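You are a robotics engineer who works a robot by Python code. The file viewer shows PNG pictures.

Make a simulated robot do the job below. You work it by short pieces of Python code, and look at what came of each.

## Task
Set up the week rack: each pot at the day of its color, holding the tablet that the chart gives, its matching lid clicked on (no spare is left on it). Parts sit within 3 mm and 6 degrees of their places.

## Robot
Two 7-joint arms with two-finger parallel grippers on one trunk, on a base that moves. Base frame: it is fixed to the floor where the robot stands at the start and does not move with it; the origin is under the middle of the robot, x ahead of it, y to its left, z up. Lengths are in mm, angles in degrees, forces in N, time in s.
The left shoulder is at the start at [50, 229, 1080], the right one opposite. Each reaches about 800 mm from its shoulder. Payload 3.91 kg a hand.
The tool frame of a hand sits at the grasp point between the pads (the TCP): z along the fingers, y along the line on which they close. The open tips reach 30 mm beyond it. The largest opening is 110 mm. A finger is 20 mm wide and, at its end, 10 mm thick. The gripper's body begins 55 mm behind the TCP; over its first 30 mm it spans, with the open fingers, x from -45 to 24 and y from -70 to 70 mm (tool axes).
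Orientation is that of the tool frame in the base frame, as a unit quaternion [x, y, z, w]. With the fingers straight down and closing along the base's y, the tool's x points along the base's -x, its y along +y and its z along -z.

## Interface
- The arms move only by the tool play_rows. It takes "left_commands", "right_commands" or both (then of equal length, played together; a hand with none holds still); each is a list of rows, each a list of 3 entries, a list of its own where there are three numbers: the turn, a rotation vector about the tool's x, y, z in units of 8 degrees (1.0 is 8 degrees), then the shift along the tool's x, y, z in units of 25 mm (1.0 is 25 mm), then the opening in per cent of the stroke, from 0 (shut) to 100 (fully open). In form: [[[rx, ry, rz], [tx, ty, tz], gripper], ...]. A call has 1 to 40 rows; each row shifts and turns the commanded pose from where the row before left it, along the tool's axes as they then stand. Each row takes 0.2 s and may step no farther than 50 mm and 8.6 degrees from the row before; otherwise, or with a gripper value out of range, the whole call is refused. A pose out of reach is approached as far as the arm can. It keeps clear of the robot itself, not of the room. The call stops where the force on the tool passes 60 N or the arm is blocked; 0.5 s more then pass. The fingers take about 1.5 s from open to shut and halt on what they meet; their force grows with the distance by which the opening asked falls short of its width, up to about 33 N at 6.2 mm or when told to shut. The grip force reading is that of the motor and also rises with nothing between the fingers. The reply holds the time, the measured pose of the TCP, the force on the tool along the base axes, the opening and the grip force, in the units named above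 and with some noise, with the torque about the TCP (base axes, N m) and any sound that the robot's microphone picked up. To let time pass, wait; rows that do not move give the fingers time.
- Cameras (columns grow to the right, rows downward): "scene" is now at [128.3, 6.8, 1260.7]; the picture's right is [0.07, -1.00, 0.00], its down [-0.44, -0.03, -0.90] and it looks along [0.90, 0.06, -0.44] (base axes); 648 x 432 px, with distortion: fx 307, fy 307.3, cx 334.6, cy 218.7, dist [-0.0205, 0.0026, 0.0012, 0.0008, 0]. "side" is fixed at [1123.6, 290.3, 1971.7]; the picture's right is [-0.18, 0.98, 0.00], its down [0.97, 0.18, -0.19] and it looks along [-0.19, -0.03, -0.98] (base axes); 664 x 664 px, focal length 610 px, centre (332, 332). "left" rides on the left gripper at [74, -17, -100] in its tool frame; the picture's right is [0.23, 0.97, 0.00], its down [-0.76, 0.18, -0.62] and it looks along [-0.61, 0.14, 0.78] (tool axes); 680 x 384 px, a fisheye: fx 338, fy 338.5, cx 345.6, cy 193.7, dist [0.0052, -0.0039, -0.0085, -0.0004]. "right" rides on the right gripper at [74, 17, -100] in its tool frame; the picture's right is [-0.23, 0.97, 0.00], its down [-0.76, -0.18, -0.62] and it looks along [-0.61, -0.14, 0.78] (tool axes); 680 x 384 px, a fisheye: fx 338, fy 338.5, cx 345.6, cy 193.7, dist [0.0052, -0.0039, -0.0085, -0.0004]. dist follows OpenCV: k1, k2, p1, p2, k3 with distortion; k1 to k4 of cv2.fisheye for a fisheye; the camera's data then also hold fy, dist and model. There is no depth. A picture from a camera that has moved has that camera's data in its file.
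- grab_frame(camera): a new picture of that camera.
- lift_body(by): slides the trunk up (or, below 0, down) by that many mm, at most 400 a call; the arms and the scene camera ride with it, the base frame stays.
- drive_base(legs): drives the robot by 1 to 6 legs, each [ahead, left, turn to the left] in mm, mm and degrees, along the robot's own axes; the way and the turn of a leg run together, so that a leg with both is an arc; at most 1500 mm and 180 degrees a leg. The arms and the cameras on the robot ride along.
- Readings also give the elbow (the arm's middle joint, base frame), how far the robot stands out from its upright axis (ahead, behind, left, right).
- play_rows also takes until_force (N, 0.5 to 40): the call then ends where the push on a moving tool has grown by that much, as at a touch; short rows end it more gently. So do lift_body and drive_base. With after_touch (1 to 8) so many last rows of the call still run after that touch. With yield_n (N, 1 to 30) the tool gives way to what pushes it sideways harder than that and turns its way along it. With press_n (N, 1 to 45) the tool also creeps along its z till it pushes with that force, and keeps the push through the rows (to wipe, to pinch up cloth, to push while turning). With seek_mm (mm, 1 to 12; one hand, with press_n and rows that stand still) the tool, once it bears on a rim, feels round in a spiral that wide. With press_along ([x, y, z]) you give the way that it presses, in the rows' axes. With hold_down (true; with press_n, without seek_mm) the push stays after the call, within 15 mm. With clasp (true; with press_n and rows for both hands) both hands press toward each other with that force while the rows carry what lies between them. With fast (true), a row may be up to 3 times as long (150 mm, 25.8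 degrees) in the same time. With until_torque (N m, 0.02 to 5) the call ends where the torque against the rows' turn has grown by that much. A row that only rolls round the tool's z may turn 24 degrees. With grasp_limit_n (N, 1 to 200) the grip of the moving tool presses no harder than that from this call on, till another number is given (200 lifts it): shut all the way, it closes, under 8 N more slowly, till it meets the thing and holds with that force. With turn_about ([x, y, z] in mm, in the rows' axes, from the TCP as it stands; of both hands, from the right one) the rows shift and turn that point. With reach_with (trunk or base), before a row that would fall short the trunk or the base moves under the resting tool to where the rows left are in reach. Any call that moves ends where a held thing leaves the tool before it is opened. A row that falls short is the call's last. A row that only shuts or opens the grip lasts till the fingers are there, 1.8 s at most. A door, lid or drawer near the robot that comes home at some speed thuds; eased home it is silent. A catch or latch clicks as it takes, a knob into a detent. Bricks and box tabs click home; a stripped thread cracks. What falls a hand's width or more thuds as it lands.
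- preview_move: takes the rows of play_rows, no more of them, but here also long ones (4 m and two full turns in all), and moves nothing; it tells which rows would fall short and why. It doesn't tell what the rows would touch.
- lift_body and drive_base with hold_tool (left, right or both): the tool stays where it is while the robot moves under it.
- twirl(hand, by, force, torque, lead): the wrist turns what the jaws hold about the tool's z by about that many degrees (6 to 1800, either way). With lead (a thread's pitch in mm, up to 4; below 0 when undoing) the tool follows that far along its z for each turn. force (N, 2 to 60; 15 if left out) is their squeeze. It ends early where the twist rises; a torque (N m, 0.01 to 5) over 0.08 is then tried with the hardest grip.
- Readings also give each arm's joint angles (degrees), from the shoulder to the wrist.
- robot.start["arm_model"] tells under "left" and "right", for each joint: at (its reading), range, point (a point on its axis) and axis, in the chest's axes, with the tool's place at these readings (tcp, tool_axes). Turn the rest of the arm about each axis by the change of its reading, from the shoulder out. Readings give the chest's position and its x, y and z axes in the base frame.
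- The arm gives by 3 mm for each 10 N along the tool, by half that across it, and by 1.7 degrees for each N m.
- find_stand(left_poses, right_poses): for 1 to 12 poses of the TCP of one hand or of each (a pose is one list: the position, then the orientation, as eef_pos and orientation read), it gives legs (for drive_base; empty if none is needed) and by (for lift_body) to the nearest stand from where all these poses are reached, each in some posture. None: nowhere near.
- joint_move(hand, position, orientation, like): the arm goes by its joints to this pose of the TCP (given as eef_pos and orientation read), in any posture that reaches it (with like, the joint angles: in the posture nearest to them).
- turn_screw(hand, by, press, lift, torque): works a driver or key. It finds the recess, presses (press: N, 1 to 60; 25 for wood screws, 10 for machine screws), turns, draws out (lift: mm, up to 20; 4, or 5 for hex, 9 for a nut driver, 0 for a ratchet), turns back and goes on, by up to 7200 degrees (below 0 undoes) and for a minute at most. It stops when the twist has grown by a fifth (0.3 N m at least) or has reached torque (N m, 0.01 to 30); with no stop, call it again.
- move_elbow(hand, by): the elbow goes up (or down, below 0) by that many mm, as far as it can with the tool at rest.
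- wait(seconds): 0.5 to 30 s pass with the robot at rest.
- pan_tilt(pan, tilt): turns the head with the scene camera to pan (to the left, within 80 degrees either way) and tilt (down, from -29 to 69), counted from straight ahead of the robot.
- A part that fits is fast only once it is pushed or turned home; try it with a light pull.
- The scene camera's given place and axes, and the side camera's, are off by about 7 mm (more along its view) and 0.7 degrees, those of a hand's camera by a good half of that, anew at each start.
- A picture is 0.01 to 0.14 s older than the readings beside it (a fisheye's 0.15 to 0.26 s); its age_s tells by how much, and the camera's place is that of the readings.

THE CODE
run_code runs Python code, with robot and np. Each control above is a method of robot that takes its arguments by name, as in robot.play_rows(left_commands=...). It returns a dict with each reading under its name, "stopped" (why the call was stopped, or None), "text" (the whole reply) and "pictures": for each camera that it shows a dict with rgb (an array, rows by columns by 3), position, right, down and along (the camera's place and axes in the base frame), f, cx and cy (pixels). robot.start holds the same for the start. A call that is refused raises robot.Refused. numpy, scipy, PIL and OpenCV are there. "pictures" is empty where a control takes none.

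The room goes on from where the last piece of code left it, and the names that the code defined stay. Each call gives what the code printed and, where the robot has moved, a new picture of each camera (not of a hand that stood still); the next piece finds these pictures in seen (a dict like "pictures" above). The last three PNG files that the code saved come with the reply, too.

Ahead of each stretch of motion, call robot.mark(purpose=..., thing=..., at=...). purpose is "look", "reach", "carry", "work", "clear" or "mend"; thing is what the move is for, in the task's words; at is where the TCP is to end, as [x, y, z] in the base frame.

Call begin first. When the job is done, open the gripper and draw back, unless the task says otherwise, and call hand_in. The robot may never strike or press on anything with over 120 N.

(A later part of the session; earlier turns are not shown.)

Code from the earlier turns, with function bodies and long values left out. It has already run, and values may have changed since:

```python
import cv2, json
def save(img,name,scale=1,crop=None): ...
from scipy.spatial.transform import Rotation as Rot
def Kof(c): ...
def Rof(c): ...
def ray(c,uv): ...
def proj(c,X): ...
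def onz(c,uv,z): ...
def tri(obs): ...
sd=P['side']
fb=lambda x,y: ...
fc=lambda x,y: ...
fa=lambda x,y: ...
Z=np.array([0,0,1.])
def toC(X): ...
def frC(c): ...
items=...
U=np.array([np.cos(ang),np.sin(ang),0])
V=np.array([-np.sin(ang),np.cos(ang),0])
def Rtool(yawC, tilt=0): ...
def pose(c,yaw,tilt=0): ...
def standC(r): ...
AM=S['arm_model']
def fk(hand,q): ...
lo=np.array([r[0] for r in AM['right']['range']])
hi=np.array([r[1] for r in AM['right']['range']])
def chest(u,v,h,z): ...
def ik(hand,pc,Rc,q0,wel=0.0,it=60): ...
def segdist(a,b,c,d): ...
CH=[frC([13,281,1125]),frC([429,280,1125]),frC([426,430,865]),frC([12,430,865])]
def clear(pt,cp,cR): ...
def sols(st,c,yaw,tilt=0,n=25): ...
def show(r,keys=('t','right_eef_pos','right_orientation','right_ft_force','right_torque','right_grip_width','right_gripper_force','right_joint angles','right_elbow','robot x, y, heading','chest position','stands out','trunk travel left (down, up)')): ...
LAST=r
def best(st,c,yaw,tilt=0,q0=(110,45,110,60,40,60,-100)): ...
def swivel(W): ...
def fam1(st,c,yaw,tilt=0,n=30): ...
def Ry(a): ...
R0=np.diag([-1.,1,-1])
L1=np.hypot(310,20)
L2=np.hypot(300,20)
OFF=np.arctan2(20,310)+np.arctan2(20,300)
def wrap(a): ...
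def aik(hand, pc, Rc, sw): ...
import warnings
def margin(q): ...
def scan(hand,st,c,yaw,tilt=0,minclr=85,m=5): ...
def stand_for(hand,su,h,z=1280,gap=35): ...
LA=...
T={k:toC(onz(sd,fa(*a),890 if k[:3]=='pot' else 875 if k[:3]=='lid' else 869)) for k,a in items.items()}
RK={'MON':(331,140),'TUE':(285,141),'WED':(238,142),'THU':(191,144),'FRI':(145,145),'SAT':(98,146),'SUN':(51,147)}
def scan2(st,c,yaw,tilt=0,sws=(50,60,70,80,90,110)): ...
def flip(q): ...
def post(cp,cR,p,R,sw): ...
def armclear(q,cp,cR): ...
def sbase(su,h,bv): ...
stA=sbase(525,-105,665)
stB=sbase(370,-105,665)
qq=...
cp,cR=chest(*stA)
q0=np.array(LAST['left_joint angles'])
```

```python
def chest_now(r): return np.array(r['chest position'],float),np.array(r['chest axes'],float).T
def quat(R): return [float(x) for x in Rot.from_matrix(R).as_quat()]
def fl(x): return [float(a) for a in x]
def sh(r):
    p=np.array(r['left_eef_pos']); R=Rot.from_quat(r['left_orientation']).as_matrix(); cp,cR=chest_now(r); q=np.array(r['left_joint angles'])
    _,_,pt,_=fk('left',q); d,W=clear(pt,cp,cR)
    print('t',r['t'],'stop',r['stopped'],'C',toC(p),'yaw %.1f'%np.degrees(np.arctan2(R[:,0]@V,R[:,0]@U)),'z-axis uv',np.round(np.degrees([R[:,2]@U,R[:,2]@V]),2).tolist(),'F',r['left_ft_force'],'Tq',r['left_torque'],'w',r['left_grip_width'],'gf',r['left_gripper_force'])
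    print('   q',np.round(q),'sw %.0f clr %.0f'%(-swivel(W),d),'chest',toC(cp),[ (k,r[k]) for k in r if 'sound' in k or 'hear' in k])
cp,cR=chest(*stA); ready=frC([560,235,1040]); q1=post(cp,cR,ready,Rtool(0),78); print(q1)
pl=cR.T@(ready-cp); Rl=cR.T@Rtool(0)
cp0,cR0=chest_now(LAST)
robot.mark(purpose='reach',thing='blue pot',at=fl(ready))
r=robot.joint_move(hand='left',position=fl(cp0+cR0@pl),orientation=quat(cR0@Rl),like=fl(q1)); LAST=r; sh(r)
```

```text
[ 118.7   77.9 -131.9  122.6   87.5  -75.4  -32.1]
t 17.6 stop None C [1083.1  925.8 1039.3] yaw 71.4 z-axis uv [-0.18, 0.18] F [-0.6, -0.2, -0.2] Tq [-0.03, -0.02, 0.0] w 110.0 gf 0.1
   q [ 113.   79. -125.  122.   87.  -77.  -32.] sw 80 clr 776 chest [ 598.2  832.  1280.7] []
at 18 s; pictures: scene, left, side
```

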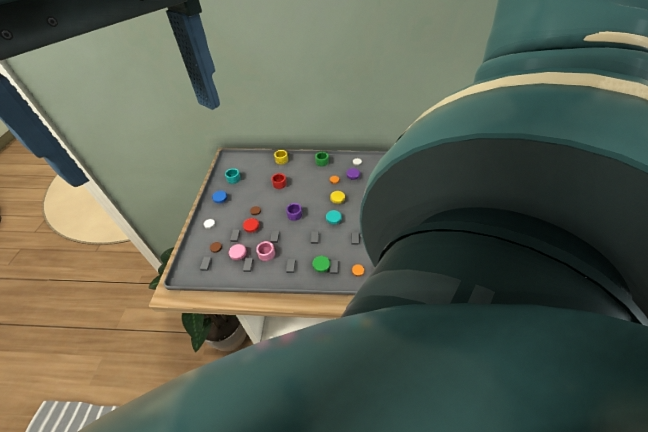

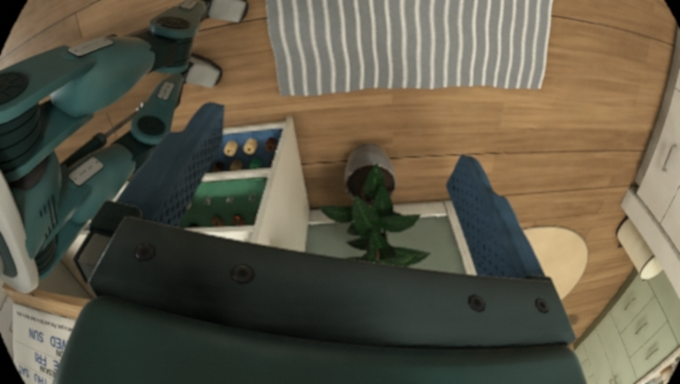

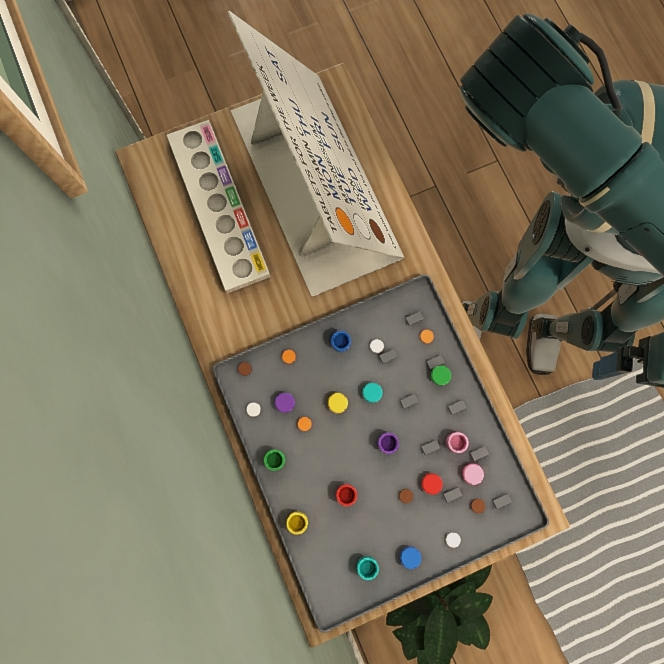

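```python
lh=seen['left']; LH0=lh
save(lh['rgb'],'a.png',3,(0,0,400,384))
print('cabinet foot',toC(onz(lh,[(290,118),(222,131)],0)),'wall foot',toC(onz(lh,[(330,208),(440,202)],0)))
print('toes',onz(lh,[(247,8),(222,72),(240,22),(215,86)],15)-cp0)
```

```text
cabinet foot [[827.7 478.    0. ]
 [543.9 458.8   0. ]] wall foot [[ 923.9   24.6    0. ]
 [1420.2   12.9    0. ]]
toes [[   87.    151.5 -1265.3]
 [   88.    -99.1 -1265.3]
 [   83.5    97.3 -1265.3]
 [   80.4  -161.7 -1265.3]]
at 18 s; pictures: a.png
```

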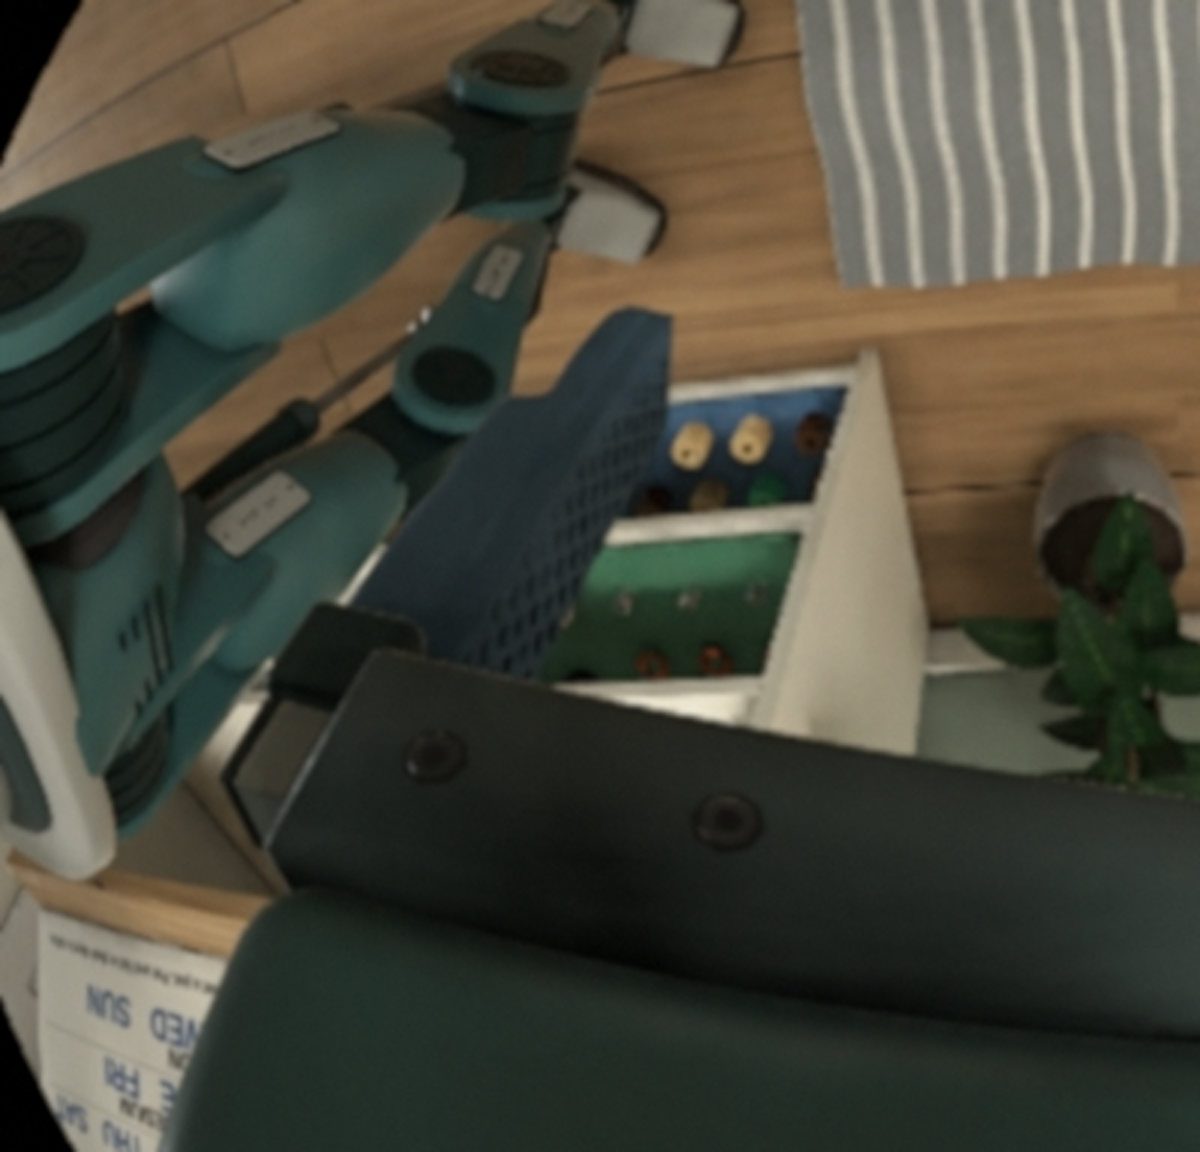

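```python
cp0,cR0=chest_now(LAST); h0=np.degrees(np.arctan2(cR0[1,0],cR0[0,0])); cp,cR=chest(*stA)
turn=(-105+33.7)-h0; d=cR.T@(cp-cp0); print(turn,d)
robot.mark(purpose='reach',thing='blue pot',at=fl(ready))
r=robot.drive_base(legs=[[0,0,float(turn)],[float(d[0]),float(d[1]),0]]); LAST=r; sh(r); print(r['text'])
r=robot.pan_tilt(pan=30,tilt=52); LAST=r
```

```text
-71.483345868623 [ 234.1 -228.7   -0.7]
t 26.1 stop stopped in leg 2: the robot was blocked (the scanner: something stands in the base's way); the commanded pose is now the measured one C [ 756.1  349.7 1041.5] yaw 0.6 z-axis uv [-0.08, 0.14] F [0.0, 0.2, -0.4] Tq [-0.02, -0.02, -0.04] w 110.0 gf 0.0
   q [ 113.   79. -125.  122.   87.  -77.  -32.] sw 80 clr 351 chest [ 508.9  776.3 1280.5] []
t: 26.1
left_eef_pos: [1062.0, 480.0, 1041.5]
left_orientation: [0.956, 0.295, -0.001, -0.001]
left_ft_force: [0.0, 0.2, -0.4]
left_torque: [-0.02, -0.02, -0.04]
left_grip_width: 110.0
left_gripper_force: 0.0
left_joint angles: [112.8, 78.7, -125.2, 122.4, 86.9, -77.0, -32.4]
left_elbow: [1160.7, 756.2, 1297.8]
right_eef_pos: [582.2, 347.9, 1308.6]
right_orientation: [0.578, 0.816, 0.0, 0.0]
right_ft_force: [-1.0, -0.2, -0.2]
right_torque: [0.02, 0.05, 0.03]
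right_grip_width: 109.9
right_gripper_force: 0.0
right_joint angles: [-17.6, 145.6, 50.2, 116.6, -35.7, 81.0, -124.0]
right_elbow: [295.3, 434.0, 1530.9]
trunk travel left (down, up): [-500.0, 3.0]
robot x, y, heading: [617.3, 697.3, -70.6]
stands out: [424.0, 295.0, 596.0, 463.0]
chest position: [619.6, 697.7, 1280.5]
chest axes: [[0.332, -0.9433, 0.0], [0.9433, 0.332, 0.0], [0.0, 0.0, 1.0]]
head pan, tilt: [-55.0, 50.0]
stops so far: 1
stopped in leg 2: the robot was blocked (the scanner: something stands in the base's way); the commanded pose is now the measured one
at 28 s; pictures: scene, right, left, side
```

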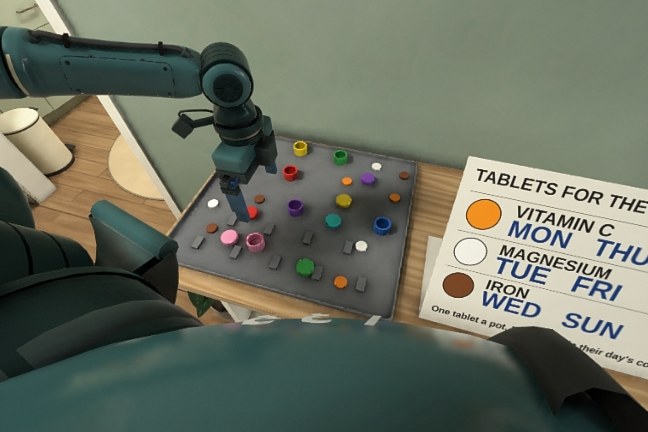

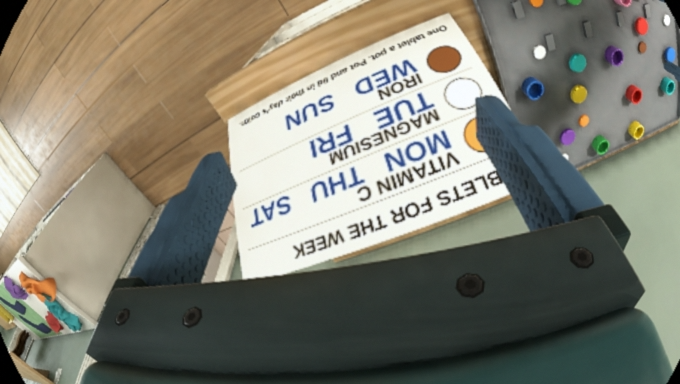

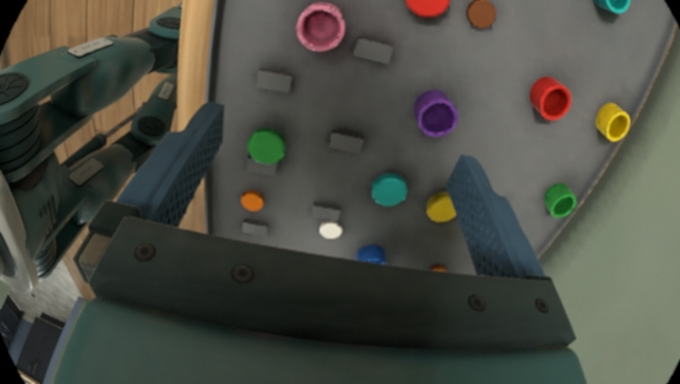

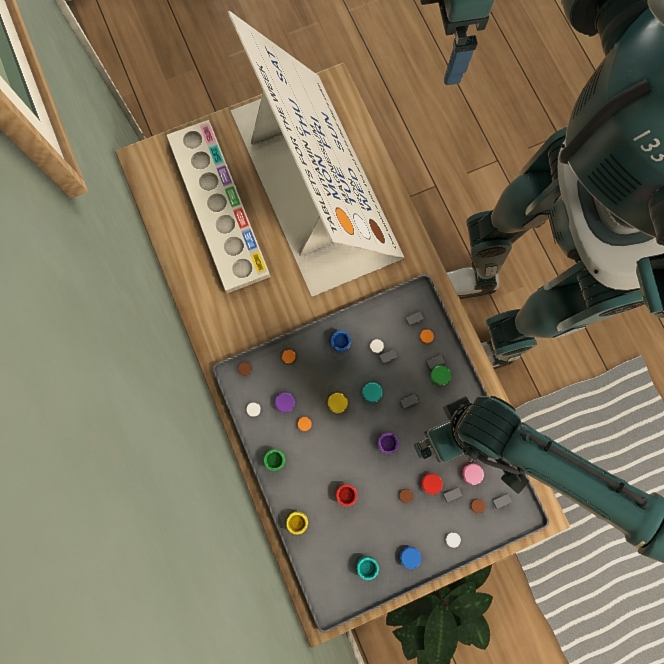

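```python
P2={k:v for k,v in seen.items()}; R2=LAST
def hand_pts(p,R):
    loc=np.array([[x,y,z] for x in(-45,24) for y in(-72,72) for z in(-55,-120)]+[[0,y,32] for y in(-40,0,40)]+[[100,-17,-100],[100,-17,-125],[45,45,-190],[-45,45,-190],[45,-45,-190],[-45,-45,-190]])
    return p+loc@R.T
def chartdist(Xc):
    # distance of counter-frame points from the chart's bounding wedge
    u,v,z=Xc[:,0],Xc[:,1],Xc[:,2]
    du=np.maximum(np.maximum(10-u,u-431),0)
    poly=np.array([[238,860],[262,1000],[279,1126],[433,860]],np.float32)
    dv=np.array([max(0,-cv2.pointPolygonTest(poly,(float(a),float(b)),True)) for a,b in zip(v,z)])
    return np.hypot(du,dv)
def simj(qa,qb,cp,cR,n=21):
    o=[]
    for s in np.linspace(0,1,n):
        q=qa+(qb-qa)*s; p,R,pt,_=fk('left',q); p=cp+cR@p; R=cR@R
        H=toC(hand_pts(p,R)); o.append([*toC(p),clear(pt,cp,cR)[0],chartdist(H).min(),H[:,1].min(),H[:,2].min()])
    return np.array(o)
def toppost(cp,cR,p,R,m=8,sw0=55):
    for sw in range(sw0,200,5):
        qs,E,Wp=aik('left',cR.T@(p-cp),cR.T@R,sw)
        if not qs: return None,None
        q=flip(min(qs,key=lambda q:abs(q[1])))
        if margin(q)>=m: return q,sw
    return None,None
JOBS_A=[('pot_blue','TUE'),('pot_yellow','MON'),('pot_red','WED'),('pot_green','THU'),('or1','MON'),('wh3','TUE'),('br2','WED'),('br3','WED'),('or2','THU'),('lid_yellow','MON'),('lid_blue','TUE'),('lid_red','WED'),('lid_green','THU'),('pot_teal','THU')]
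JOBS_B=[('pot_purple','FRI'),('pot_pink','SUN'),('or3','SAT'),('wh1','FRI'),('br2','SUN'),('br3','SUN'),('lid_purple','FRI'),('lid_teal','SAT'),('lid_pink','SUN')]
for h in (-140,-155):
  for su,J in ((530,JOBS_A),(375,JOBS_B)):
    st=sbase(su,h,783); cp,cR=chest(*st); print(np.round(st),toC(cp+cR@[50,229,0]))
    for k,day in J:
        R=Rtool(90,8) if k in('pot_yellow','pot_green') else Rtool(0)
        qg,swg=toppost(cp,cR,frC([*T[k][:2],900]),R)
        qa,swa=toppost(cp,cR,frC([*T[k][:2],970]),R); qb,swb=toppost(cp,cR,frC([*RK[day],970]),Rtool(0)); qc,swc=toppost(cp,cR,frC([*RK[day],914]),Rtool(0))
        if qa is None or qg is None: print(k,'FAR',swg,swa); continue
        o=simj(qa,qb,cp,cR)
        print('%-10s %s sw %d/%d->%d/%d clrR %d'%(k,day,swg,swa,swb,swc,armclear(qc,cp,cR)),np.round(qa),np.round(qb),'z %d..%d arm %d hand %d wall %d'%(o[:,2].min(),o[:,2].max(),o[:,3].min(),o[:,4].min(),o[:,5].min()))
```

```text
[ 421.  783. -140. 1280.] [ 530.   575.4 1280. ]
pot_blue   TUE sw 80/95->55/55 clrR 99 [-53.  65.  41. 118.  70. -84. -29.] [ 102.   49. -136.   73.  111.  -58.  -25.] z 879..970 arm 15 hand 0 wall 69
pot_yellow MON sw 55/85->60/55 clrR 102 [-53.  75.  44.  50.  89. -69.  -2.] [ 103.   58. -133.   80.  104.  -60.  -25.] z 852..970 arm 91 hand 28 wall 18
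pot_red    WED sw 90/100->55/55 clrR 92 [-58.  57.  62.  75.  74. -85. -83.] [  98.   42. -132.   65.  113.  -61.  -25.] z 815..970 arm 20 hand 0 wall 70
pot_green  THU sw 55/85->55/55 clrR 80 [-52.  76.  41.  69.  83. -69.  20.] [  94.   33. -129.   54.  116.  -63.  -27.] z 788..970 arm 27 hand 0 wall 22
or1        MON sw 60/80->60/55 clrR 102 [-45.  85.  27.  95.  84. -72. -37.] [ 103.   58. -133.   80.  104.  -60.  -25.] z 885..970 arm 69 hand 0 wall 68
wh3        TUE sw 110/120->55/55 clrR 99 [ -55.   33.   84.   78.   58.  -97. -110.] [ 102.   49. -136.   73.  111.  -58.  -25.] z 826..970 arm 11 hand 0 wall 69
br2        WED sw 105/115->55/55 clrR 92 [-54.  36.  74.  91.  62. -96. -91.] [  98.   42. -132.   65.  113.  -61.  -25.] z 838..970 arm 5 hand 0 wall 70
br3        WED sw 110/120->55/55 clrR 92 [ -55.   19.   86.   96.   58. -101. -107.] [  98.   42. -132.   65.  113.  -61.  -25.] z 830..970 arm 6 hand 0 wall 70
or2        THU sw 75/90->55/55 clrR 80 [-57.  70.  48.  86.  80. -79. -59.] [  94.   33. -129.   54.  116.  -63.  -27.] z 805..970 arm 16 hand 0 wall 59
lid_yellow MON sw 90/100->60/55 clrR 102 [-55.  57.  52. 104.  70. -87. -52.] [ 103.   58. -133.   80.  104.  -60.  -25.] z 889..970 arm 27 hand 0 wall 68
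lid_blue   TUE sw 95/110->55/55 clrR 99 [ -58.   49.   76.   60.   66.  -89. -108.] [ 102.   49. -136.   73.  111.  -58.  -25.] z 811..970 arm 33 hand 0 wall 69
lid_red    WED sw 110/115->55/55 clrR 92 [-56.  27.  76. 100.  61. -98. -91.] [  98.   42. -132.   65.  113.  -61.  -25.] z 844..970 arm 3 hand 0 wall 70
lid_green FAR 110 None
pot_teal   THU sw 55/95->55/55 clrR 80 [ -56.   67.   59.   39.   81.  -81. -110.] [  94.   33. -129.   54.  116.  -63.  -27.] z 758..970 arm 25 hand 0 wall 64
[ 266.  783. -140. 1280.] [ 375.   575.4 1280. ]
pot_purple FRI sw 105/115->55/55 clrR 99 [ -56.   37.   78.   80.   62.  -95. -101.] [ 104.   52. -138.   77.  109.  -58.  -24.] z 837..970 arm 2 hand 0 wall 73
pot_pink   SUN sw 110/120->55/55 clrR 84 [ -56.   21.   89.   88.   58.  -99. -114.] [  96.   36. -130.   59.  115.  -62.  -25.] z 800..970 arm 4 hand 0 wall 75
or3        SAT sw 110/115->55/55 clrR 94 [ -58.    7.   73.  130.   58. -101.  -82.] [ 100.   44. -133.   69.  112.  -59.  -24.] z 897..972 arm 7 hand 0 wall 74
wh1        FRI sw 105/115->55/55 clrR 99 [ -55.   26.   67.  118.   60. -100.  -71.] [ 104.   52. -138.   77.  109.  -58.  -24.] z 900..970 arm 1 hand 0 wall 73
br2        SUN sw 95/115->55/55 clrR 84 [ -57.   48.   83.   50.   62.  -89. -121.] [  96.   36. -130.   59.  115.  -62.  -25.] z 764..970 arm 5 hand 0 wall 75
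br3        SUN sw 110/130->55/55 clrR 84 [ -56.   38.  101.   49.   49.  -94. -138.] [  96.   36. -130.   59.  115.  -62.  -25.] z 756..970 arm 5 hand 0 wall 75
lid_purple FRI sw 75/95->55/55 clrR 99 [-55.  66.  54.  70.  78. -82. -79.] [ 104.   52. -138.   77.  109.  -58.  -24.] z 844..970 arm 3 hand 0 wall 42
lid_teal   SAT sw 105/115->55/55 clrR 94 [-54.  33.  72. 100.  61. -98. -85.] [ 100.   44. -133.   69.  112.  -59.  -24.] z 859..970 arm 5 hand 0 wall 74
lid_pink   SUN sw 115/125->55/55 clrR 84 [ -55.   26.   95.   71.   54.  -98. -127.] [  96.   36. -130.   59.  115.  -62.  -25.] z 775..970 arm 6 hand 0 wall 75
[ 479.  783. -155. 1280.] [ 530.   554.3 1280. ]
pot_blue   TUE sw 100/105->60/55 clrR 109 [-56.  45.  53. 123.  64. -93. -30.] [ 107.   67. -138.   79.  104.  -60.  -19.] z 911..970 arm 1 hand 0 wall 69
pot_yellow MON sw 90/110->65/60 clrR 108 [-55.  52.  72.  58.  67. -80.  -1.] [ 111.   76. -138.   86.   98.  -62.  -19.] z 879..972 arm 80 hand 36 wall -11
pot_red    WED sw 105/115->55/55 clrR 104 [-56.  37.  78.  81.  62. -95. -85.] [ 104.   57. -138.   71.  111.  -59.  -20.] z 841..970 arm 9 hand 0 wall 69
pot_green  THU sw 90/105->55/55 clrR 93 [-54.  54.  63.  76.  67. -81.  20.] [  98.   49. -133.   61.  115.  -61.  -22.] z 822..970 arm 18 hand 0 wall 22
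or1        MON sw 85/95->65/60 clrR 108 [-58.  62.  51. 101.  74. -84. -36.] [ 111.   76. -138.   86.   98.  -62.  -19.] z 909..970 arm 43 hand 0 wall 68
wh3        TUE sw 115/125->60/55 clrR 109 [ -55.   17.   97.   82.   54. -101. -113.] [ 107.   67. -138.   79.  104.  -60.  -19.] z 828..970 arm 1 hand 0 wall 69
br2        WED sw 110/120->55/55 clrR 104 [ -55.   20.   86.   95.   58. -100.  -92.] [ 104.   57. -138.   71.  111.  -59.  -20.] z 844..970 arm 2 hand 0 wall 70
br3        WED sw 115/120->55/55 clrR 104 [ -57.    3.   95.   99.   58. -101. -108.] [ 104.   57. -138.   71.  111.  -59.  -20.] z 825..970 arm 4 hand 0 wall 70
or2        THU sw 95/105->55/55 clrR 93 [-57.  48.  63.  92.  69. -90. -60.] [  98.   49. -133.   61.  115.  -61.  -22.] z 839..970 arm 8 hand 0 wall 59
lid_yellow MON sw 105/110->65/60 clrR 108 [-56.  37.  64. 109.  64. -95. -54.] [ 111.   76. -138.   86.   98.  -62.  -19.] z 909..970 arm 5 hand 0 wall 68
lid_blue   TUE sw 110/125->60/55 clrR 109 [ -55.   31.   94.   66.   54.  -97. -111.] [ 107.   67. -138.   79.  104.  -60.  -19.] z 833..970 arm 24 hand 0 wall 50
lid_red    WED sw 110/120->55/55 clrR 104 [ -56.   11.   88.  104.   58. -102.  -94.] [ 104.   57. -138.   71.  111.  -59.  -20.] z 852..970 arm 0 hand 0 wall 70
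lid_green FAR 115 None
pot_teal   THU sw 100/120->55/55 clrR 93 [ -56.   46.   88.   48.   58.  -91. -111.] [  98.   49. -133.   61.  115.  -61.  -22.] z 790..970 arm 17 hand 0 wall 31
[ 324.  783. -155. 1280.] [ 375.   554.3 1280. ]
pot_purple FRI sw 115/120->65/55 clrR 108 [ -57.   20.   91.   84.   58.  -98. -103.] [ 104.   71. -132.   83.   99.  -63.  -18.] z 842..971 arm 3 hand 0 wall 73
pot_pink   SUN sw 115/125->55/55 clrR 97 [ -55.    5.  102.   90.   54. -103. -117.] [ 100.   52. -135.   66.  113.  -60.  -20.] z 804..970 arm 1 hand 0 wall 75
or3        SAT sw 110/115->60/55 clrR 104 [ -58.  -10.   82.  132.   57. -101.  -84.] [ 103.   62. -133.   75.  106.  -61.  -18.] z 898..1009 arm 8 hand 0 wall 74
wh1        FRI sw 110/115->65/55 clrR 108 [ -58.   10.   76.  122.   59. -100.  -72.] [ 104.   71. -132.   83.   99.  -63.  -18.] z 900..970 arm 6 hand 0 wall 73
br2        SUN sw 115/130->55/55 clrR 97 [ -56.   31.  102.   56.   49.  -96. -124.] [ 100.   52. -135.   66.  113.  -60.  -20.] z 784..970 arm 2 hand 0 wall 62
br3        SUN sw 125/135->55/55 clrR 97 [ -58.   22.  114.   53.   44.  -97. -140.] [ 100.   52. -135.   66.  113.  -60.  -20.] z 754..970 arm 3 hand 0 wall 75
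lid_purple FRI sw 100/110->65/55 clrR 108 [-56.  45.  72.  76.  66. -91. -80.] [ 104.   71. -132.   83.   99.  -63.  -18.] z 872..970 arm 3 hand 0 wall 36
lid_teal   SAT sw 110/120->60/55 clrR 104 [ -55.   16.   84.  104.   58. -102.  -87.] [ 103.   62. -133.   75.  106.  -61.  -18.] z 868..970 arm 3 hand 0 wall 74
lid_pink   SUN sw 120/130->55/55 clrR 97 [ -55.   11.  108.   74.   49. -101. -130.] [ 100.   52. -135.   66.  113.  -60.  -20.] z 778..970 arm 5 hand 0 wall 75
at 28 s; pictures: none, as the robot has not moved
```

```python
def postJ1(cp,cR,p,R,j1=95,m=8):
    pc=cR.T@(p-cp); Rc=cR.T@R; bestq=None
    for sw in np.arange(20,135,1.0):
        qs,E,Wp=aik('left',pc,Rc,sw)
        if not qs: return None,None
        for q in qs:
            q=flip(q); c=abs(q[0]-j1)+10*max(0,m-margin(q))
            if bestq is None or c<bestq[0]: bestq=(c,q,sw)
    return bestq[1],bestq[2]
for h in (-130,-140):
  for su,J in ((530,JOBS_A),(375,JOBS_B)):
    st=sbase(su,h,782); cp,cR=chest(*st); print(np.round(st),toC(cp+cR@[50,229,0]))
    for k,day in J:
        R=Rtool(90,8) if k in('pot_yellow','pot_green') else Rtool(0)
        qg,swg=postJ1(cp,cR,frC([*T[k][:2],900]),R)
        qa,swa=postJ1(cp,cR,frC([*T[k][:2],970]),R); qb,swb=postJ1(cp,cR,frC([*RK[day],970]),Rtool(0)); qc,swc=postJ1(cp,cR,frC([*RK[day],914]),Rtool(0))
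        if qa is None or qg is None: print(k,'FAR',swg,swa); continue
        o=simj(qa,qb,cp,cR)
        print('%-10s %s sw %d/%d->%d/%d clrR %d m %d'%(k,day,swg,swa,swb,swc,armclear(qc,cp,cR),min(margin(qg),margin(qa))),np.round(qg),np.round(qc),'z %d..%d arm %d hand %d wall %d'%(o[:,2].min(),o[:,2].max(),o[:,3].min(),o[:,4].min(),o[:,5].min()))
```

```text
[ 387.  782. -130. 1280.] [ 530.   596.5 1280. ]
pot_blue   TUE sw 64/77->61/46 clrR 92 m 12 [  97.   85. -135.  107.   78.  -54.  -25.] [  93.   33. -139.   61.  120.  -52.  -34.] z 962..970 arm 98 hand 0 wall 69
pot_yellow MON sw 26/49->65/48 clrR 96 m 8 [  63.   69. -130.   21.  156.  -55.  -23.] [  95.   41. -139.   68.  115.  -51.  -33.] z 959..970 arm 117 hand 52 wall -31
pot_red    WED sw 50/72->55/44 clrR 84 m 14 [  89.   92. -133.   61.  115.  -52.  -89.] [  91.   24. -139.   51.  126.  -55.  -36.] z 970..974 arm 117 hand 50 wall -2
pot_green  THU sw 43/65->44/43 clrR 67 m 8 [  89.   73. -139.   53.  124.  -44.    8.] [  86.   15. -138.   36.  131.  -60.  -39.] z 970..971 arm 110 hand 48 wall -35
or1        MON sw 57/72->65/48 clrR 96 m 12 [  95.   71. -134.   83.   98.  -51.  -42.] [  95.   41. -139.   68.  115.  -51.  -33.] z 969..970 arm 117 hand 49 wall 62
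wh3        TUE sw 59/76->61/46 clrR 92 m 16 [  95.  120. -131.   66.  104.  -56. -107.] [  93.   33. -139.   61.  120.  -52.  -34.] z 970..974 arm 118 hand 51 wall 12
br2        WED sw 63/77->55/44 clrR 84 m 17 [  95.  114. -129.   79.   95.  -56.  -86.] [  91.   24. -139.   51.  126.  -55.  -36.] z 965..970 arm 117 hand 50 wall 17
br3        WED sw 67/73->55/44 clrR 84 m 8 [  95.  134. -126.   86.   89.  -57.  -97.] [  91.   24. -139.   51.  126.  -55.  -36.] z 945..970 arm 117 hand 50 wall 23
or2        THU sw 55/72->44/43 clrR 67 m 11 [  95.   82. -135.   73.  105.  -52.  -64.] [  86.   15. -138.   36.  131.  -60.  -39.] z 906..970 arm 94 hand 48 wall 42
lid_yellow MON sw 63/76->65/48 clrR 96 m 18 [  93.   93. -129.   93.   88.  -54.  -50.] [  95.   41. -139.   68.  115.  -51.  -33.] z 965..970 arm 117 hand 49 wall 62
lid_blue   TUE sw 21/68->61/46 clrR 92 m 9 [  68.   93. -138.   44.  154.  -50. -125.] [  93.   33. -139.   61.  120.  -52.  -34.] z 970..976 arm 118 hand 51 wall -9
lid_red    WED sw 67/79->55/44 clrR 84 m 16 [  95.  124. -127.   90.   87.  -57.  -83.] [  91.   24. -139.   51.  126.  -55.  -36.] z 960..970 arm 117 hand 50 wall 26
lid_green  THU sw 70/81->44/43 clrR 67 m 8 [  95.  128. -136.  127.   59.  -60.  -41.] [  86.   15. -138.   36.  131.  -60.  -39.] z 917..970 arm 110 hand 15 wall 51
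pot_teal FAR None 31.0
[ 232.  782. -130. 1280.] [ 375.   596.5 1280. ]
pot_purple FRI sw 59/76->63/47 clrR 93 m 15 [  95.  114. -131.   68.  103.  -55.  -99.] [  94.   36. -139.   65.  118.  -51.  -32.] z 970..975 arm 117 hand 47 wall 20
pot_pink   SUN sw 65/72->49/43 clrR 74 m 7 [  95.  134. -126.   78.   94.  -57. -106.] [  88.   19. -139.   44.  129.  -57.  -36.] z 942..970 arm 112 hand 45 wall 7
or3        SAT sw 69/60->58/45 clrR 87 m 7 [  93.  139. -131.  119.   66.  -58.  -62.] [  92.   27. -139.   56.  123.  -53.  -34.] z 900..970 arm 49 hand 0 wall 67
wh1        FRI sw 69/80->63/47 clrR 93 m 17 [  95.  121. -129.  108.   75.  -58.  -58.] [  94.   36. -139.   65.  118.  -51.  -32.] z 960..970 arm 83 hand 0 wall 64
br2        SUN sw 92/63->49/43 clrR 74 m 8 [ 139.  115. -139.   29.   83.  -73. -127.] [  88.   19. -139.   44.  129.  -57.  -36.] z 970..980 arm 112 hand 45 wall -41
br3        SUN sw 66/67->49/43 clrR 74 m 8 [ 114.  121. -139.   30.  108.  -66. -139.] [  88.   19. -139.   44.  129.  -57.  -36.] z 970..982 arm 112 hand 45 wall -40
lid_purple FRI sw 45/68->63/47 clrR 93 m 10 [  88.   82. -137.   54.  123.  -53.  -90.] [  94.   36. -139.   65.  118.  -51.  -32.] z 970..972 arm 117 hand 47 wall 4
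lid_teal   SAT sw 66/79->58/45 clrR 87 m 19 [  95.  118. -128.   89.   88.  -56.  -77.] [  92.   27. -139.   56.  123.  -53.  -34.] z 965..970 arm 111 hand 41 wall 35
lid_pink   SUN sw 57/76->49/43 clrR 74 m 10 [  95.  128. -132.   60.  109.  -56. -123.] [  88.   19. -139.   44.  129.  -57.  -36.] z 968..971 arm 112 hand 45 wall -15
[ 421.  782. -140. 1280.] [ 530.   574.4 1280. ]
pot_blue   TUE sw 66/78->65/49 clrR 102 m 16 [  93.   98. -131.  111.   74.  -55.  -21.] [  95.   45. -138.   68.  114.  -51.  -27.] z 958..970 arm 95 hand 0 wall 69
pot_yellow MON sw 25/64->68/54 clrR 103 m 10 [  70.   85. -136.   39.  154.  -46.  -20.] [  95.   54. -135.   75.  106.  -52.  -26.] z 968..970 arm 123 hand 52 wall -39
pot_red    WED sw 58/75->61/46 clrR 96 m 14 [  95.  109. -132.   68.  104.  -55.  -84.] [  93.   36. -139.   59.  121.  -53.  -29.] z 970..972 arm 123 hand 50 wall -4
pot_green  THU sw 50/71->53/44 clrR 84 m 20 [  82.   89. -126.   61.  112.  -44.   15.] [  89.   28. -138.   47.  127.  -56.  -32.] z 970..970 arm 118 hand 48 wall -37
or1        MON sw 61/75->68/54 clrR 103 m 14 [  95.   85. -132.   89.   91.  -53.  -37.] [  95.   54. -135.   75.  106.  -52.  -26.] z 970..970 arm 123 hand 49 wall 62
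wh3        TUE sw 63/67->65/49 clrR 102 m 8 [  95.  135. -127.   71.   99.  -57. -105.] [  95.   45. -138.   68.  114.  -51.  -27.] z 948..970 arm 124 hand 51 wall 16
br2        WED sw 66/79->61/46 clrR 96 m 11 [  95.  129. -127.   84.   90.  -57.  -84.] [  93.   36. -139.   59.  121.  -53.  -29.] z 967..970 arm 123 hand 50 wall 12
br3        WED sw 46/33->61/46 clrR 96 m 7 [  79.  139. -131.   89.  103.  -42.  -99.] [  93.   36. -139.   59.  121.  -53.  -29.] z 866..970 arm 112 hand 44 wall 48
or2        THU sw 60/75->53/44 clrR 84 m 16 [  94.   97. -131.   80.   97.  -54.  -59.] [  89.   28. -138.   47.  127.  -56.  -32.] z 960..970 arm 118 hand 48 wall 12
lid_yellow MON sw 66/78->68/54 clrR 103 m 17 [  95.  108. -129.   98.   83.  -56.  -47.] [  95.   54. -135.   75.  106.  -52.  -26.] z 966..970 arm 123 hand 50 wall 62
lid_blue   TUE sw 50/73->65/49 clrR 102 m 8 [  96.  116. -139.   52.  119.  -55. -113.] [  95.   45. -138.   68.  114.  -51.  -27.] z 970..975 arm 124 hand 51 wall -14
lid_red    WED sw 69/60->61/46 clrR 96 m 8 [  95.  139. -125.   94.   83.  -58.  -82.] [  93.   36. -139.   59.  121.  -53.  -29.] z 918..970 arm 123 hand 50 wall 37
lid_green  THU sw 65/62->53/44 clrR 84 m 5 [  90.  139. -137.  130.   56.  -57.  -38.] [  89.   28. -138.   47.  127.  -56.  -32.] z 888..970 arm 101 hand 0 wall 61
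pot_teal   THU sw 104/59->53/44 clrR 84 m 8 [ 151.  114. -139.   22.   73.  -75. -119.] [  89.   28. -138.   47.  127.  -56.  -32.] z 970..977 arm 118 hand 48 wall -64
[ 266.  782. -140. 1280.] [ 375.   574.4 1280. ]
pot_purple FRI sw 63/78->67/52 clrR 101 m 10 [  95.  129. -128.   73.   98.  -57.  -98.] [  95.   49. -136.   72.  110.  -52.  -25.] z 970..974 arm 122 hand 47 wall 17
pot_pink   SUN sw 43/31->57/45 clrR 88 m 8 [  80.  139. -134.   81.  112.  -43. -111.] [  91.   31. -138.   53.  124.  -54.  -30.] z 860..970 arm 83 hand 22 wall 36
or3        SAT sw 44/27->63/47 clrR 97 m 8 [  73.  139. -133.  122.   67.  -38.  -50.] [  94.   39. -139.   64.  118.  -52.  -27.] z 851..970 arm 35 hand 0 wall 74
wh1        FRI sw 71/73->67/52 clrR 101 m 7 [  95.  135. -129.  112.   72.  -59.  -58.] [  95.   49. -136.   72.  110.  -52.  -25.] z 947..970 arm 78 hand 0 wall 65
br2        SUN sw 59/70->57/45 clrR 88 m 8 [ 106.  121. -139.   39.  113.  -62. -124.] [  91.   31. -138.   53.  124.  -54.  -30.] z 970..978 arm 119 hand 45 wall -47
br3        SUN sw 53/68->57/45 clrR 88 m 8 [ 101.  132. -138.   37.  120.  -61. -139.] [  91.   31. -138.   53.  124.  -54.  -30.] z 969..973 arm 119 hand 45 wall -44
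lid_purple FRI sw 53/73->67/52 clrR 101 m 10 [  95.   99. -136.   62.  111.  -54.  -83.] [  95.   49. -136.   72.  110.  -52.  -25.] z 970..974 arm 122 hand 47 wall 1
lid_teal   SAT sw 69/80->63/47 clrR 97 m 8 [  95.  132. -126.   94.   83.  -58.  -76.] [  94.   39. -139.   64.  118.  -52.  -27.] z 965..970 arm 115 hand 45 wall 31
lid_pink   SUN sw 49/38->57/45 clrR 88 m 8 [  89.  139. -134.   63.  115.  -51. -125.] [  91.   31. -138.   53.  124.  -54.  -30.] z 887..970 arm 103 hand 45 wall 8
at 28 s; pictures: none, as the robot has not moved
```

```python
stA=sbase(540,-135,782); stB=sbase(370,-135,782); print(stA)
cp0,cR0=chest_now(LAST); h0=np.degrees(np.arctan2(cR0[1,0],cR0[0,0])); cp,cR=chest(*stA)
turn=(-135+33.7)-h0; d=cR0.T@(cp-cp0); print(turn,d)
robot.mark(purpose='reach',thing='blue pot',at=fl(frC([535,250,990])))
r=robot.drive_base(legs=[[float(d[0]),float(d[1]),0],[0,0,float(turn)]],hold_tool='left'); LAST=r; sh(r); print(r['text'])
r=robot.pan_tilt(pan=50,tilt=50); LAST=r
```

```text
(np.float64(413.427886167608), 782, -135, 1280)
-30.684415589428326 [ 18.1 -93.9  -0.5]
t 35.2 stop None C [ 758.1  350.6 1040.1] yaw 0.4 z-axis uv [0.25, 0.04] F [-0.1, -0.3, 0.9] Tq [0.01, -0.02, 0.03] w 110.0 gf 0.1
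   q [  86.  147. -100.  123.   86.  -78.  -68.] sw 81 clr 352 chest [ 411.1  782.2 1280.3] []
t: 35.2
left_eef_pos: [1063.2, 481.8, 1040.1]
left_orientation: [0.956, 0.293, 0.002, -0.001]
left_ft_force: [-0.1, -0.3, 0.9]
left_torque: [0.01, -0.02, 0.03]
left_grip_width: 110.0
left_gripper_force: 0.1
left_joint angles: [85.8, 146.7, -100.0, 123.0, 86.1, -78.0, -68.3]
left_elbow: [981.0, 764.8, 1291.7]
right_eef_pos: [324.7, 365.5, 1307.8]
right_orientation: [0.772, 0.635, 0.001, 0.001]
right_ft_force: [-0.6, -0.2, -0.1]
right_torque: [-0.01, 0.0, -0.02]
right_grip_width: 109.9
right_gripper_force: 0.0
right_joint angles: [-17.5, 145.6, 50.1, 116.7, -35.7, 81.0, -124.0]
right_elbow: [123.0, 584.8, 1528.6]
trunk travel left (down, up): [-501.0, 2.0]
robot x, y, heading: [534.2, 649.4, -101.4]
stands out: [366.0, 295.0, 612.0, 463.0]
chest position: [535.0, 648.3, 1280.3]
chest axes: [[-0.1936, -0.9811, 0.0], [0.9811, -0.1936, 0.0], [0.0, 0.0001, 1.0]]
head pan, tilt: [29.9, 52.0]
stops so far: 1
at 36 s; pictures: scene, right, side
```

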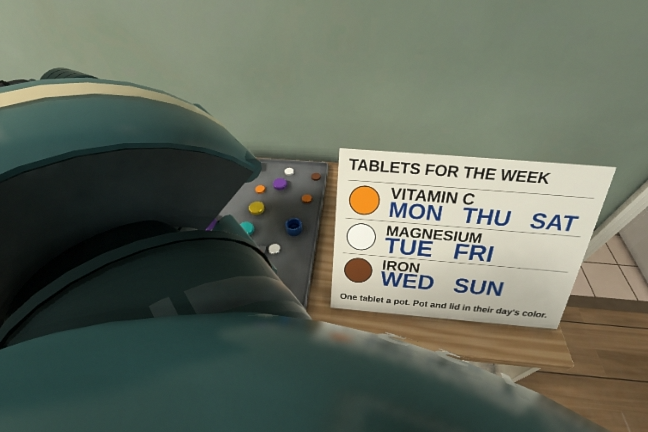

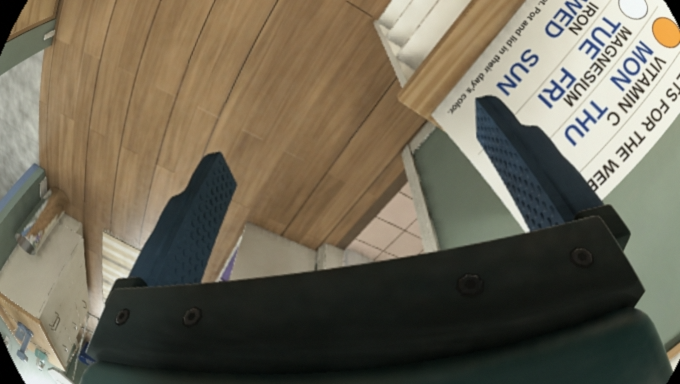

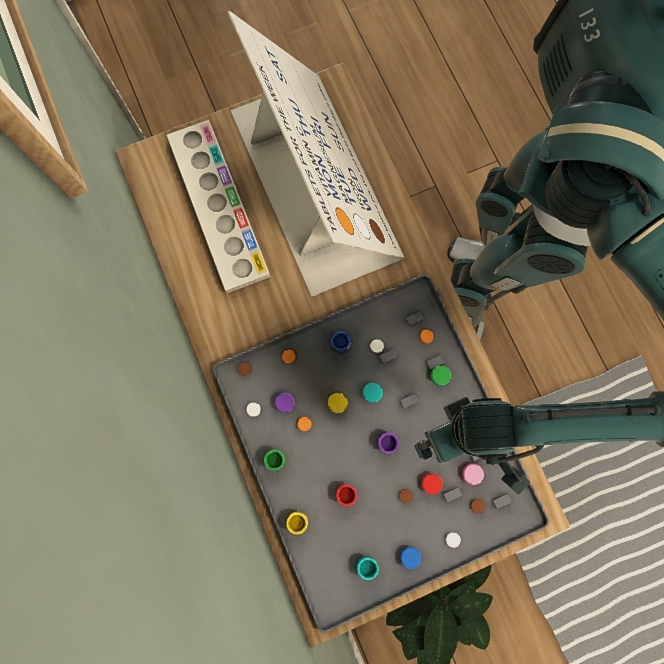

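```python
from scipy.spatial.transform import Slerp
def pose_of(r): return np.array(r['left_eef_pos'],float),Rot.from_quat(r['left_orientation']).as_matrix()
VIEWS=[]
def snap(cam='left',n=4,tag=''):
    rs=[robot.grab_frame(camera=cam) for i in range(n)]
    cs=[r['pictures'][cam] for r in rs]; c=dict(cs[-1])
    c['rgb']=np.clip(np.mean([x['rgb'].astype(np.float32) for x in cs],0)+.5,0,255).astype(np.uint8)
    for k in('position','right','down','along'): c[k]=np.mean([x[k] for x in cs],0)
    c['cam']=cam;c['tag']=tag;c['raw']=cs; c['r']=rs[-1]
    VIEWS.append(c); return c
c=snap('left',6,'overview'); print(c['r'].keys()); print(np.array([x['position'] for x in c['raw']])); print(np.round([x['along'] for x in c['raw']],4).tolist())
def mkpath(p0,R0,wps,vmax=45,acc=14,blend=45,vend=None):
    # wps: list of (position, rotation); returns poses sampled per row along a blended path
    Pn=[np.array(p0,float)]+[np.array(w[0],float) for w in wps]; Rs=Rot.from_matrix([R0]+[w[1] for w in wps]); n=len(Pn)
    Ls=[np.linalg.norm(Pn[i+1]-Pn[i]) for i in range(n-1)]
    pts=[Pn[0]];par=[0.]
    def lin(i,a,b):
        for s in np.linspace(a,b,40)[1:]: pts.append(Pn[i]+(Pn[i+1]-Pn[i])*s); par.append(i+s)
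    a=0
    for i in range(n-1):
        if i==n-2: lin(i,a,1); break
        b=min(blend,Ls[i]*(0.5 if i>0 else .7),Ls[i+1]*(0.5 if i+1<n-2 else .7)); e=1-b/Ls[i]; lin(i,a,e); a2=b/Ls[i+1]
        A=Pn[i]+(Pn[i+1]-Pn[i])*e;B=Pn[i+1]+(Pn[i+2]-Pn[i+1])*a2
        for s in np.linspace(0,1,30)[1:]: pts.append((1-s)**2*A+2*s*(1-s)*Pn[i+1]+s*s*B); par.append((1-s)**2*(i+e)+2*s*(1-s)*(i+1)+s*s*(i+1+a2))
        a=a2
    pts=np.array(pts);par=np.clip(par,0,n-1); sl=Slerp(np.arange(n),Rs); RR=sl(par)
    dl=np.linalg.norm(np.diff(pts,axis=0),axis=1); dr=np.degrees((RR[:-1].inv()*RR[1:]).magnitude())
    ds=np.maximum(np.maximum(dl,dr*vmax/7.8),1e-6); s=np.r_[0,np.cumsum(ds)]; Lt=s[-1]
    for N in range(1,200):
        k=np.arange(N); v=np.minimum(np.minimum(acc*(k+1),(vend or acc)*(N-k)),vmax)
        if v.sum()>=Lt: break
    sk=np.cumsum(v)/v.sum()*Lt; pk=np.interp(sk,s,par)
    return [(np.array([np.interp(x,s,pts[:,j]) for j in range(3)]),sl(min(t,n-1)).as_matrix()) for x,t in zip(sk,pk)]
def torows(p0,R0,poses,grip):
    rows=[];p,R=p0,R0
    for i,(pn,Rn) in enumerate(poses):
        g=grip[i] if hasattr(grip,'__len__') else grip
        rows.append([fl(np.degrees(Rot.from_matrix(R.T@Rn).as_rotvec())/8),fl(R.T@(pn-p)/25),float(g)]); p,R=pn,Rn
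    return rows
CMD=list(pose_of(LAST)); GRIP=100.
def play(poses,grip,**kw):
    global LAST,GRIP
    rows=torows(CMD[0],CMD[1],poses,grip); r=robot.play_rows(left_commands=rows,**kw); LAST=r; GRIP=rows[-1][2]
    p,R=pose_of(r); sh(r)
    if r['stopped']: CMD[0],CMD[1]=p,R
    else:
        CMD[0],CMD[1]=poses[-1]; print('   rows',len(rows),'err',toC(p)-toC(CMD[0]),np.round(np.degrees(Rot.from_matrix(CMD[1].T@R).as_rotvec()),2).tolist())
    return r
def go(wps,grip=None,vmax=45,acc=14,blend=45,vend=None,**kw):
    return play(mkpath(CMD[0],CMD[1],[(frC(w[0]),w[1]) for w in wps],vmax,acc,blend,vend),GRIP if grip is None else grip,**kw)
pc=lambda mm: mm/110*100
RV=Rtool(0)
robot.mark(purpose='reach',thing='blue pot',at=fl(frC([533,250,970])))
r=go([([533,250,970],RV)],pc(56)); print(r['text'])
c=snap('left',6,'hover blue'); save(c['rgb'],'a.png',2)
```

```text
dict_keys(['stopped', 'text', 'taken', 'pictures'])
[[1115.   535.5 1139. ]
 [1115.   535.5 1139. ]
 [1115.   535.5 1139. ]
 [1115.   535.5 1139. ]
 [1115.   535.5 1139. ]
 [1115.   535.5 1139. ]]
[[-0.423, -0.4546, -0.7838], [-0.423, -0.4546, -0.7838], [-0.423, -0.4546, -0.7838], [-0.423, -0.4546, -0.7838], [-0.423, -0.4546, -0.7838], [-0.423, -0.4546, -0.7838]]
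t 38.6 stop None C [532.1 250.2 970.2] yaw 0.0 z-axis uv [-0.12, 0.4] F [0.9, 0.4, -0.5] Tq [0.01, 0.0, 0.0] w 56.7 gf 0.1
   q [  90.   98. -113.  116.   80.  -69.  -26.] sw 77 clr 115 chest [ 412.2  783.9 1279.9] []
   rows 8 err [-0.9  0.2  0.2] [0.4, -0.12, -0.02]
t: 38.6
left_eef_pos: [930.9, 272.9, 970.2]
left_orientation: [0.957, 0.29, -0.002, -0.003]
left_ft_force: [0.9, 0.4, -0.5]
left_torque: [0.01, 0.0, 0.0]
left_grip_width: 56.7
left_gripper_force: 0.1
left_joint angles: [89.5, 98.3, -112.8, 116.0, 79.7, -69.2, -25.5]
left_elbow: [1058.5, 520.0, 1272.2]
right_eef_pos: [324.8, 365.5, 1307.7]
right_orientation: [0.772, 0.635, 0.001, 0.0]
right_ft_force: [0.3, -0.5, -0.7]
right_torque: [-0.01, -0.01, 0.03]
right_grip_width: 109.9
right_gripper_force: 0.1
right_joint angles: [-17.4, 145.7, 50.1, 116.4, -35.5, 81.2, -124.1]
right_elbow: [123.8, 587.2, 1526.6]
left joints allow a turn about the tool's z of: [140.0, -190.0]
trunk travel left (down, up): [-501.0, 2.0]
robot x, y, heading: [534.2, 649.4, -101.4]
stands out: [366.0, 295.0, 597.0, 462.0]
chest position: [535.0, 650.4, 1279.9]
chest axes: [[-0.1937, -0.9811, 0.0001], [0.9811, -0.1937, 0.0], [0.0, 0.0001, 1.0]]
head pan, tilt: [50.0, 50.0]
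stops so far: 1
at 39 s; pictures: scene, left, side, a.png
```

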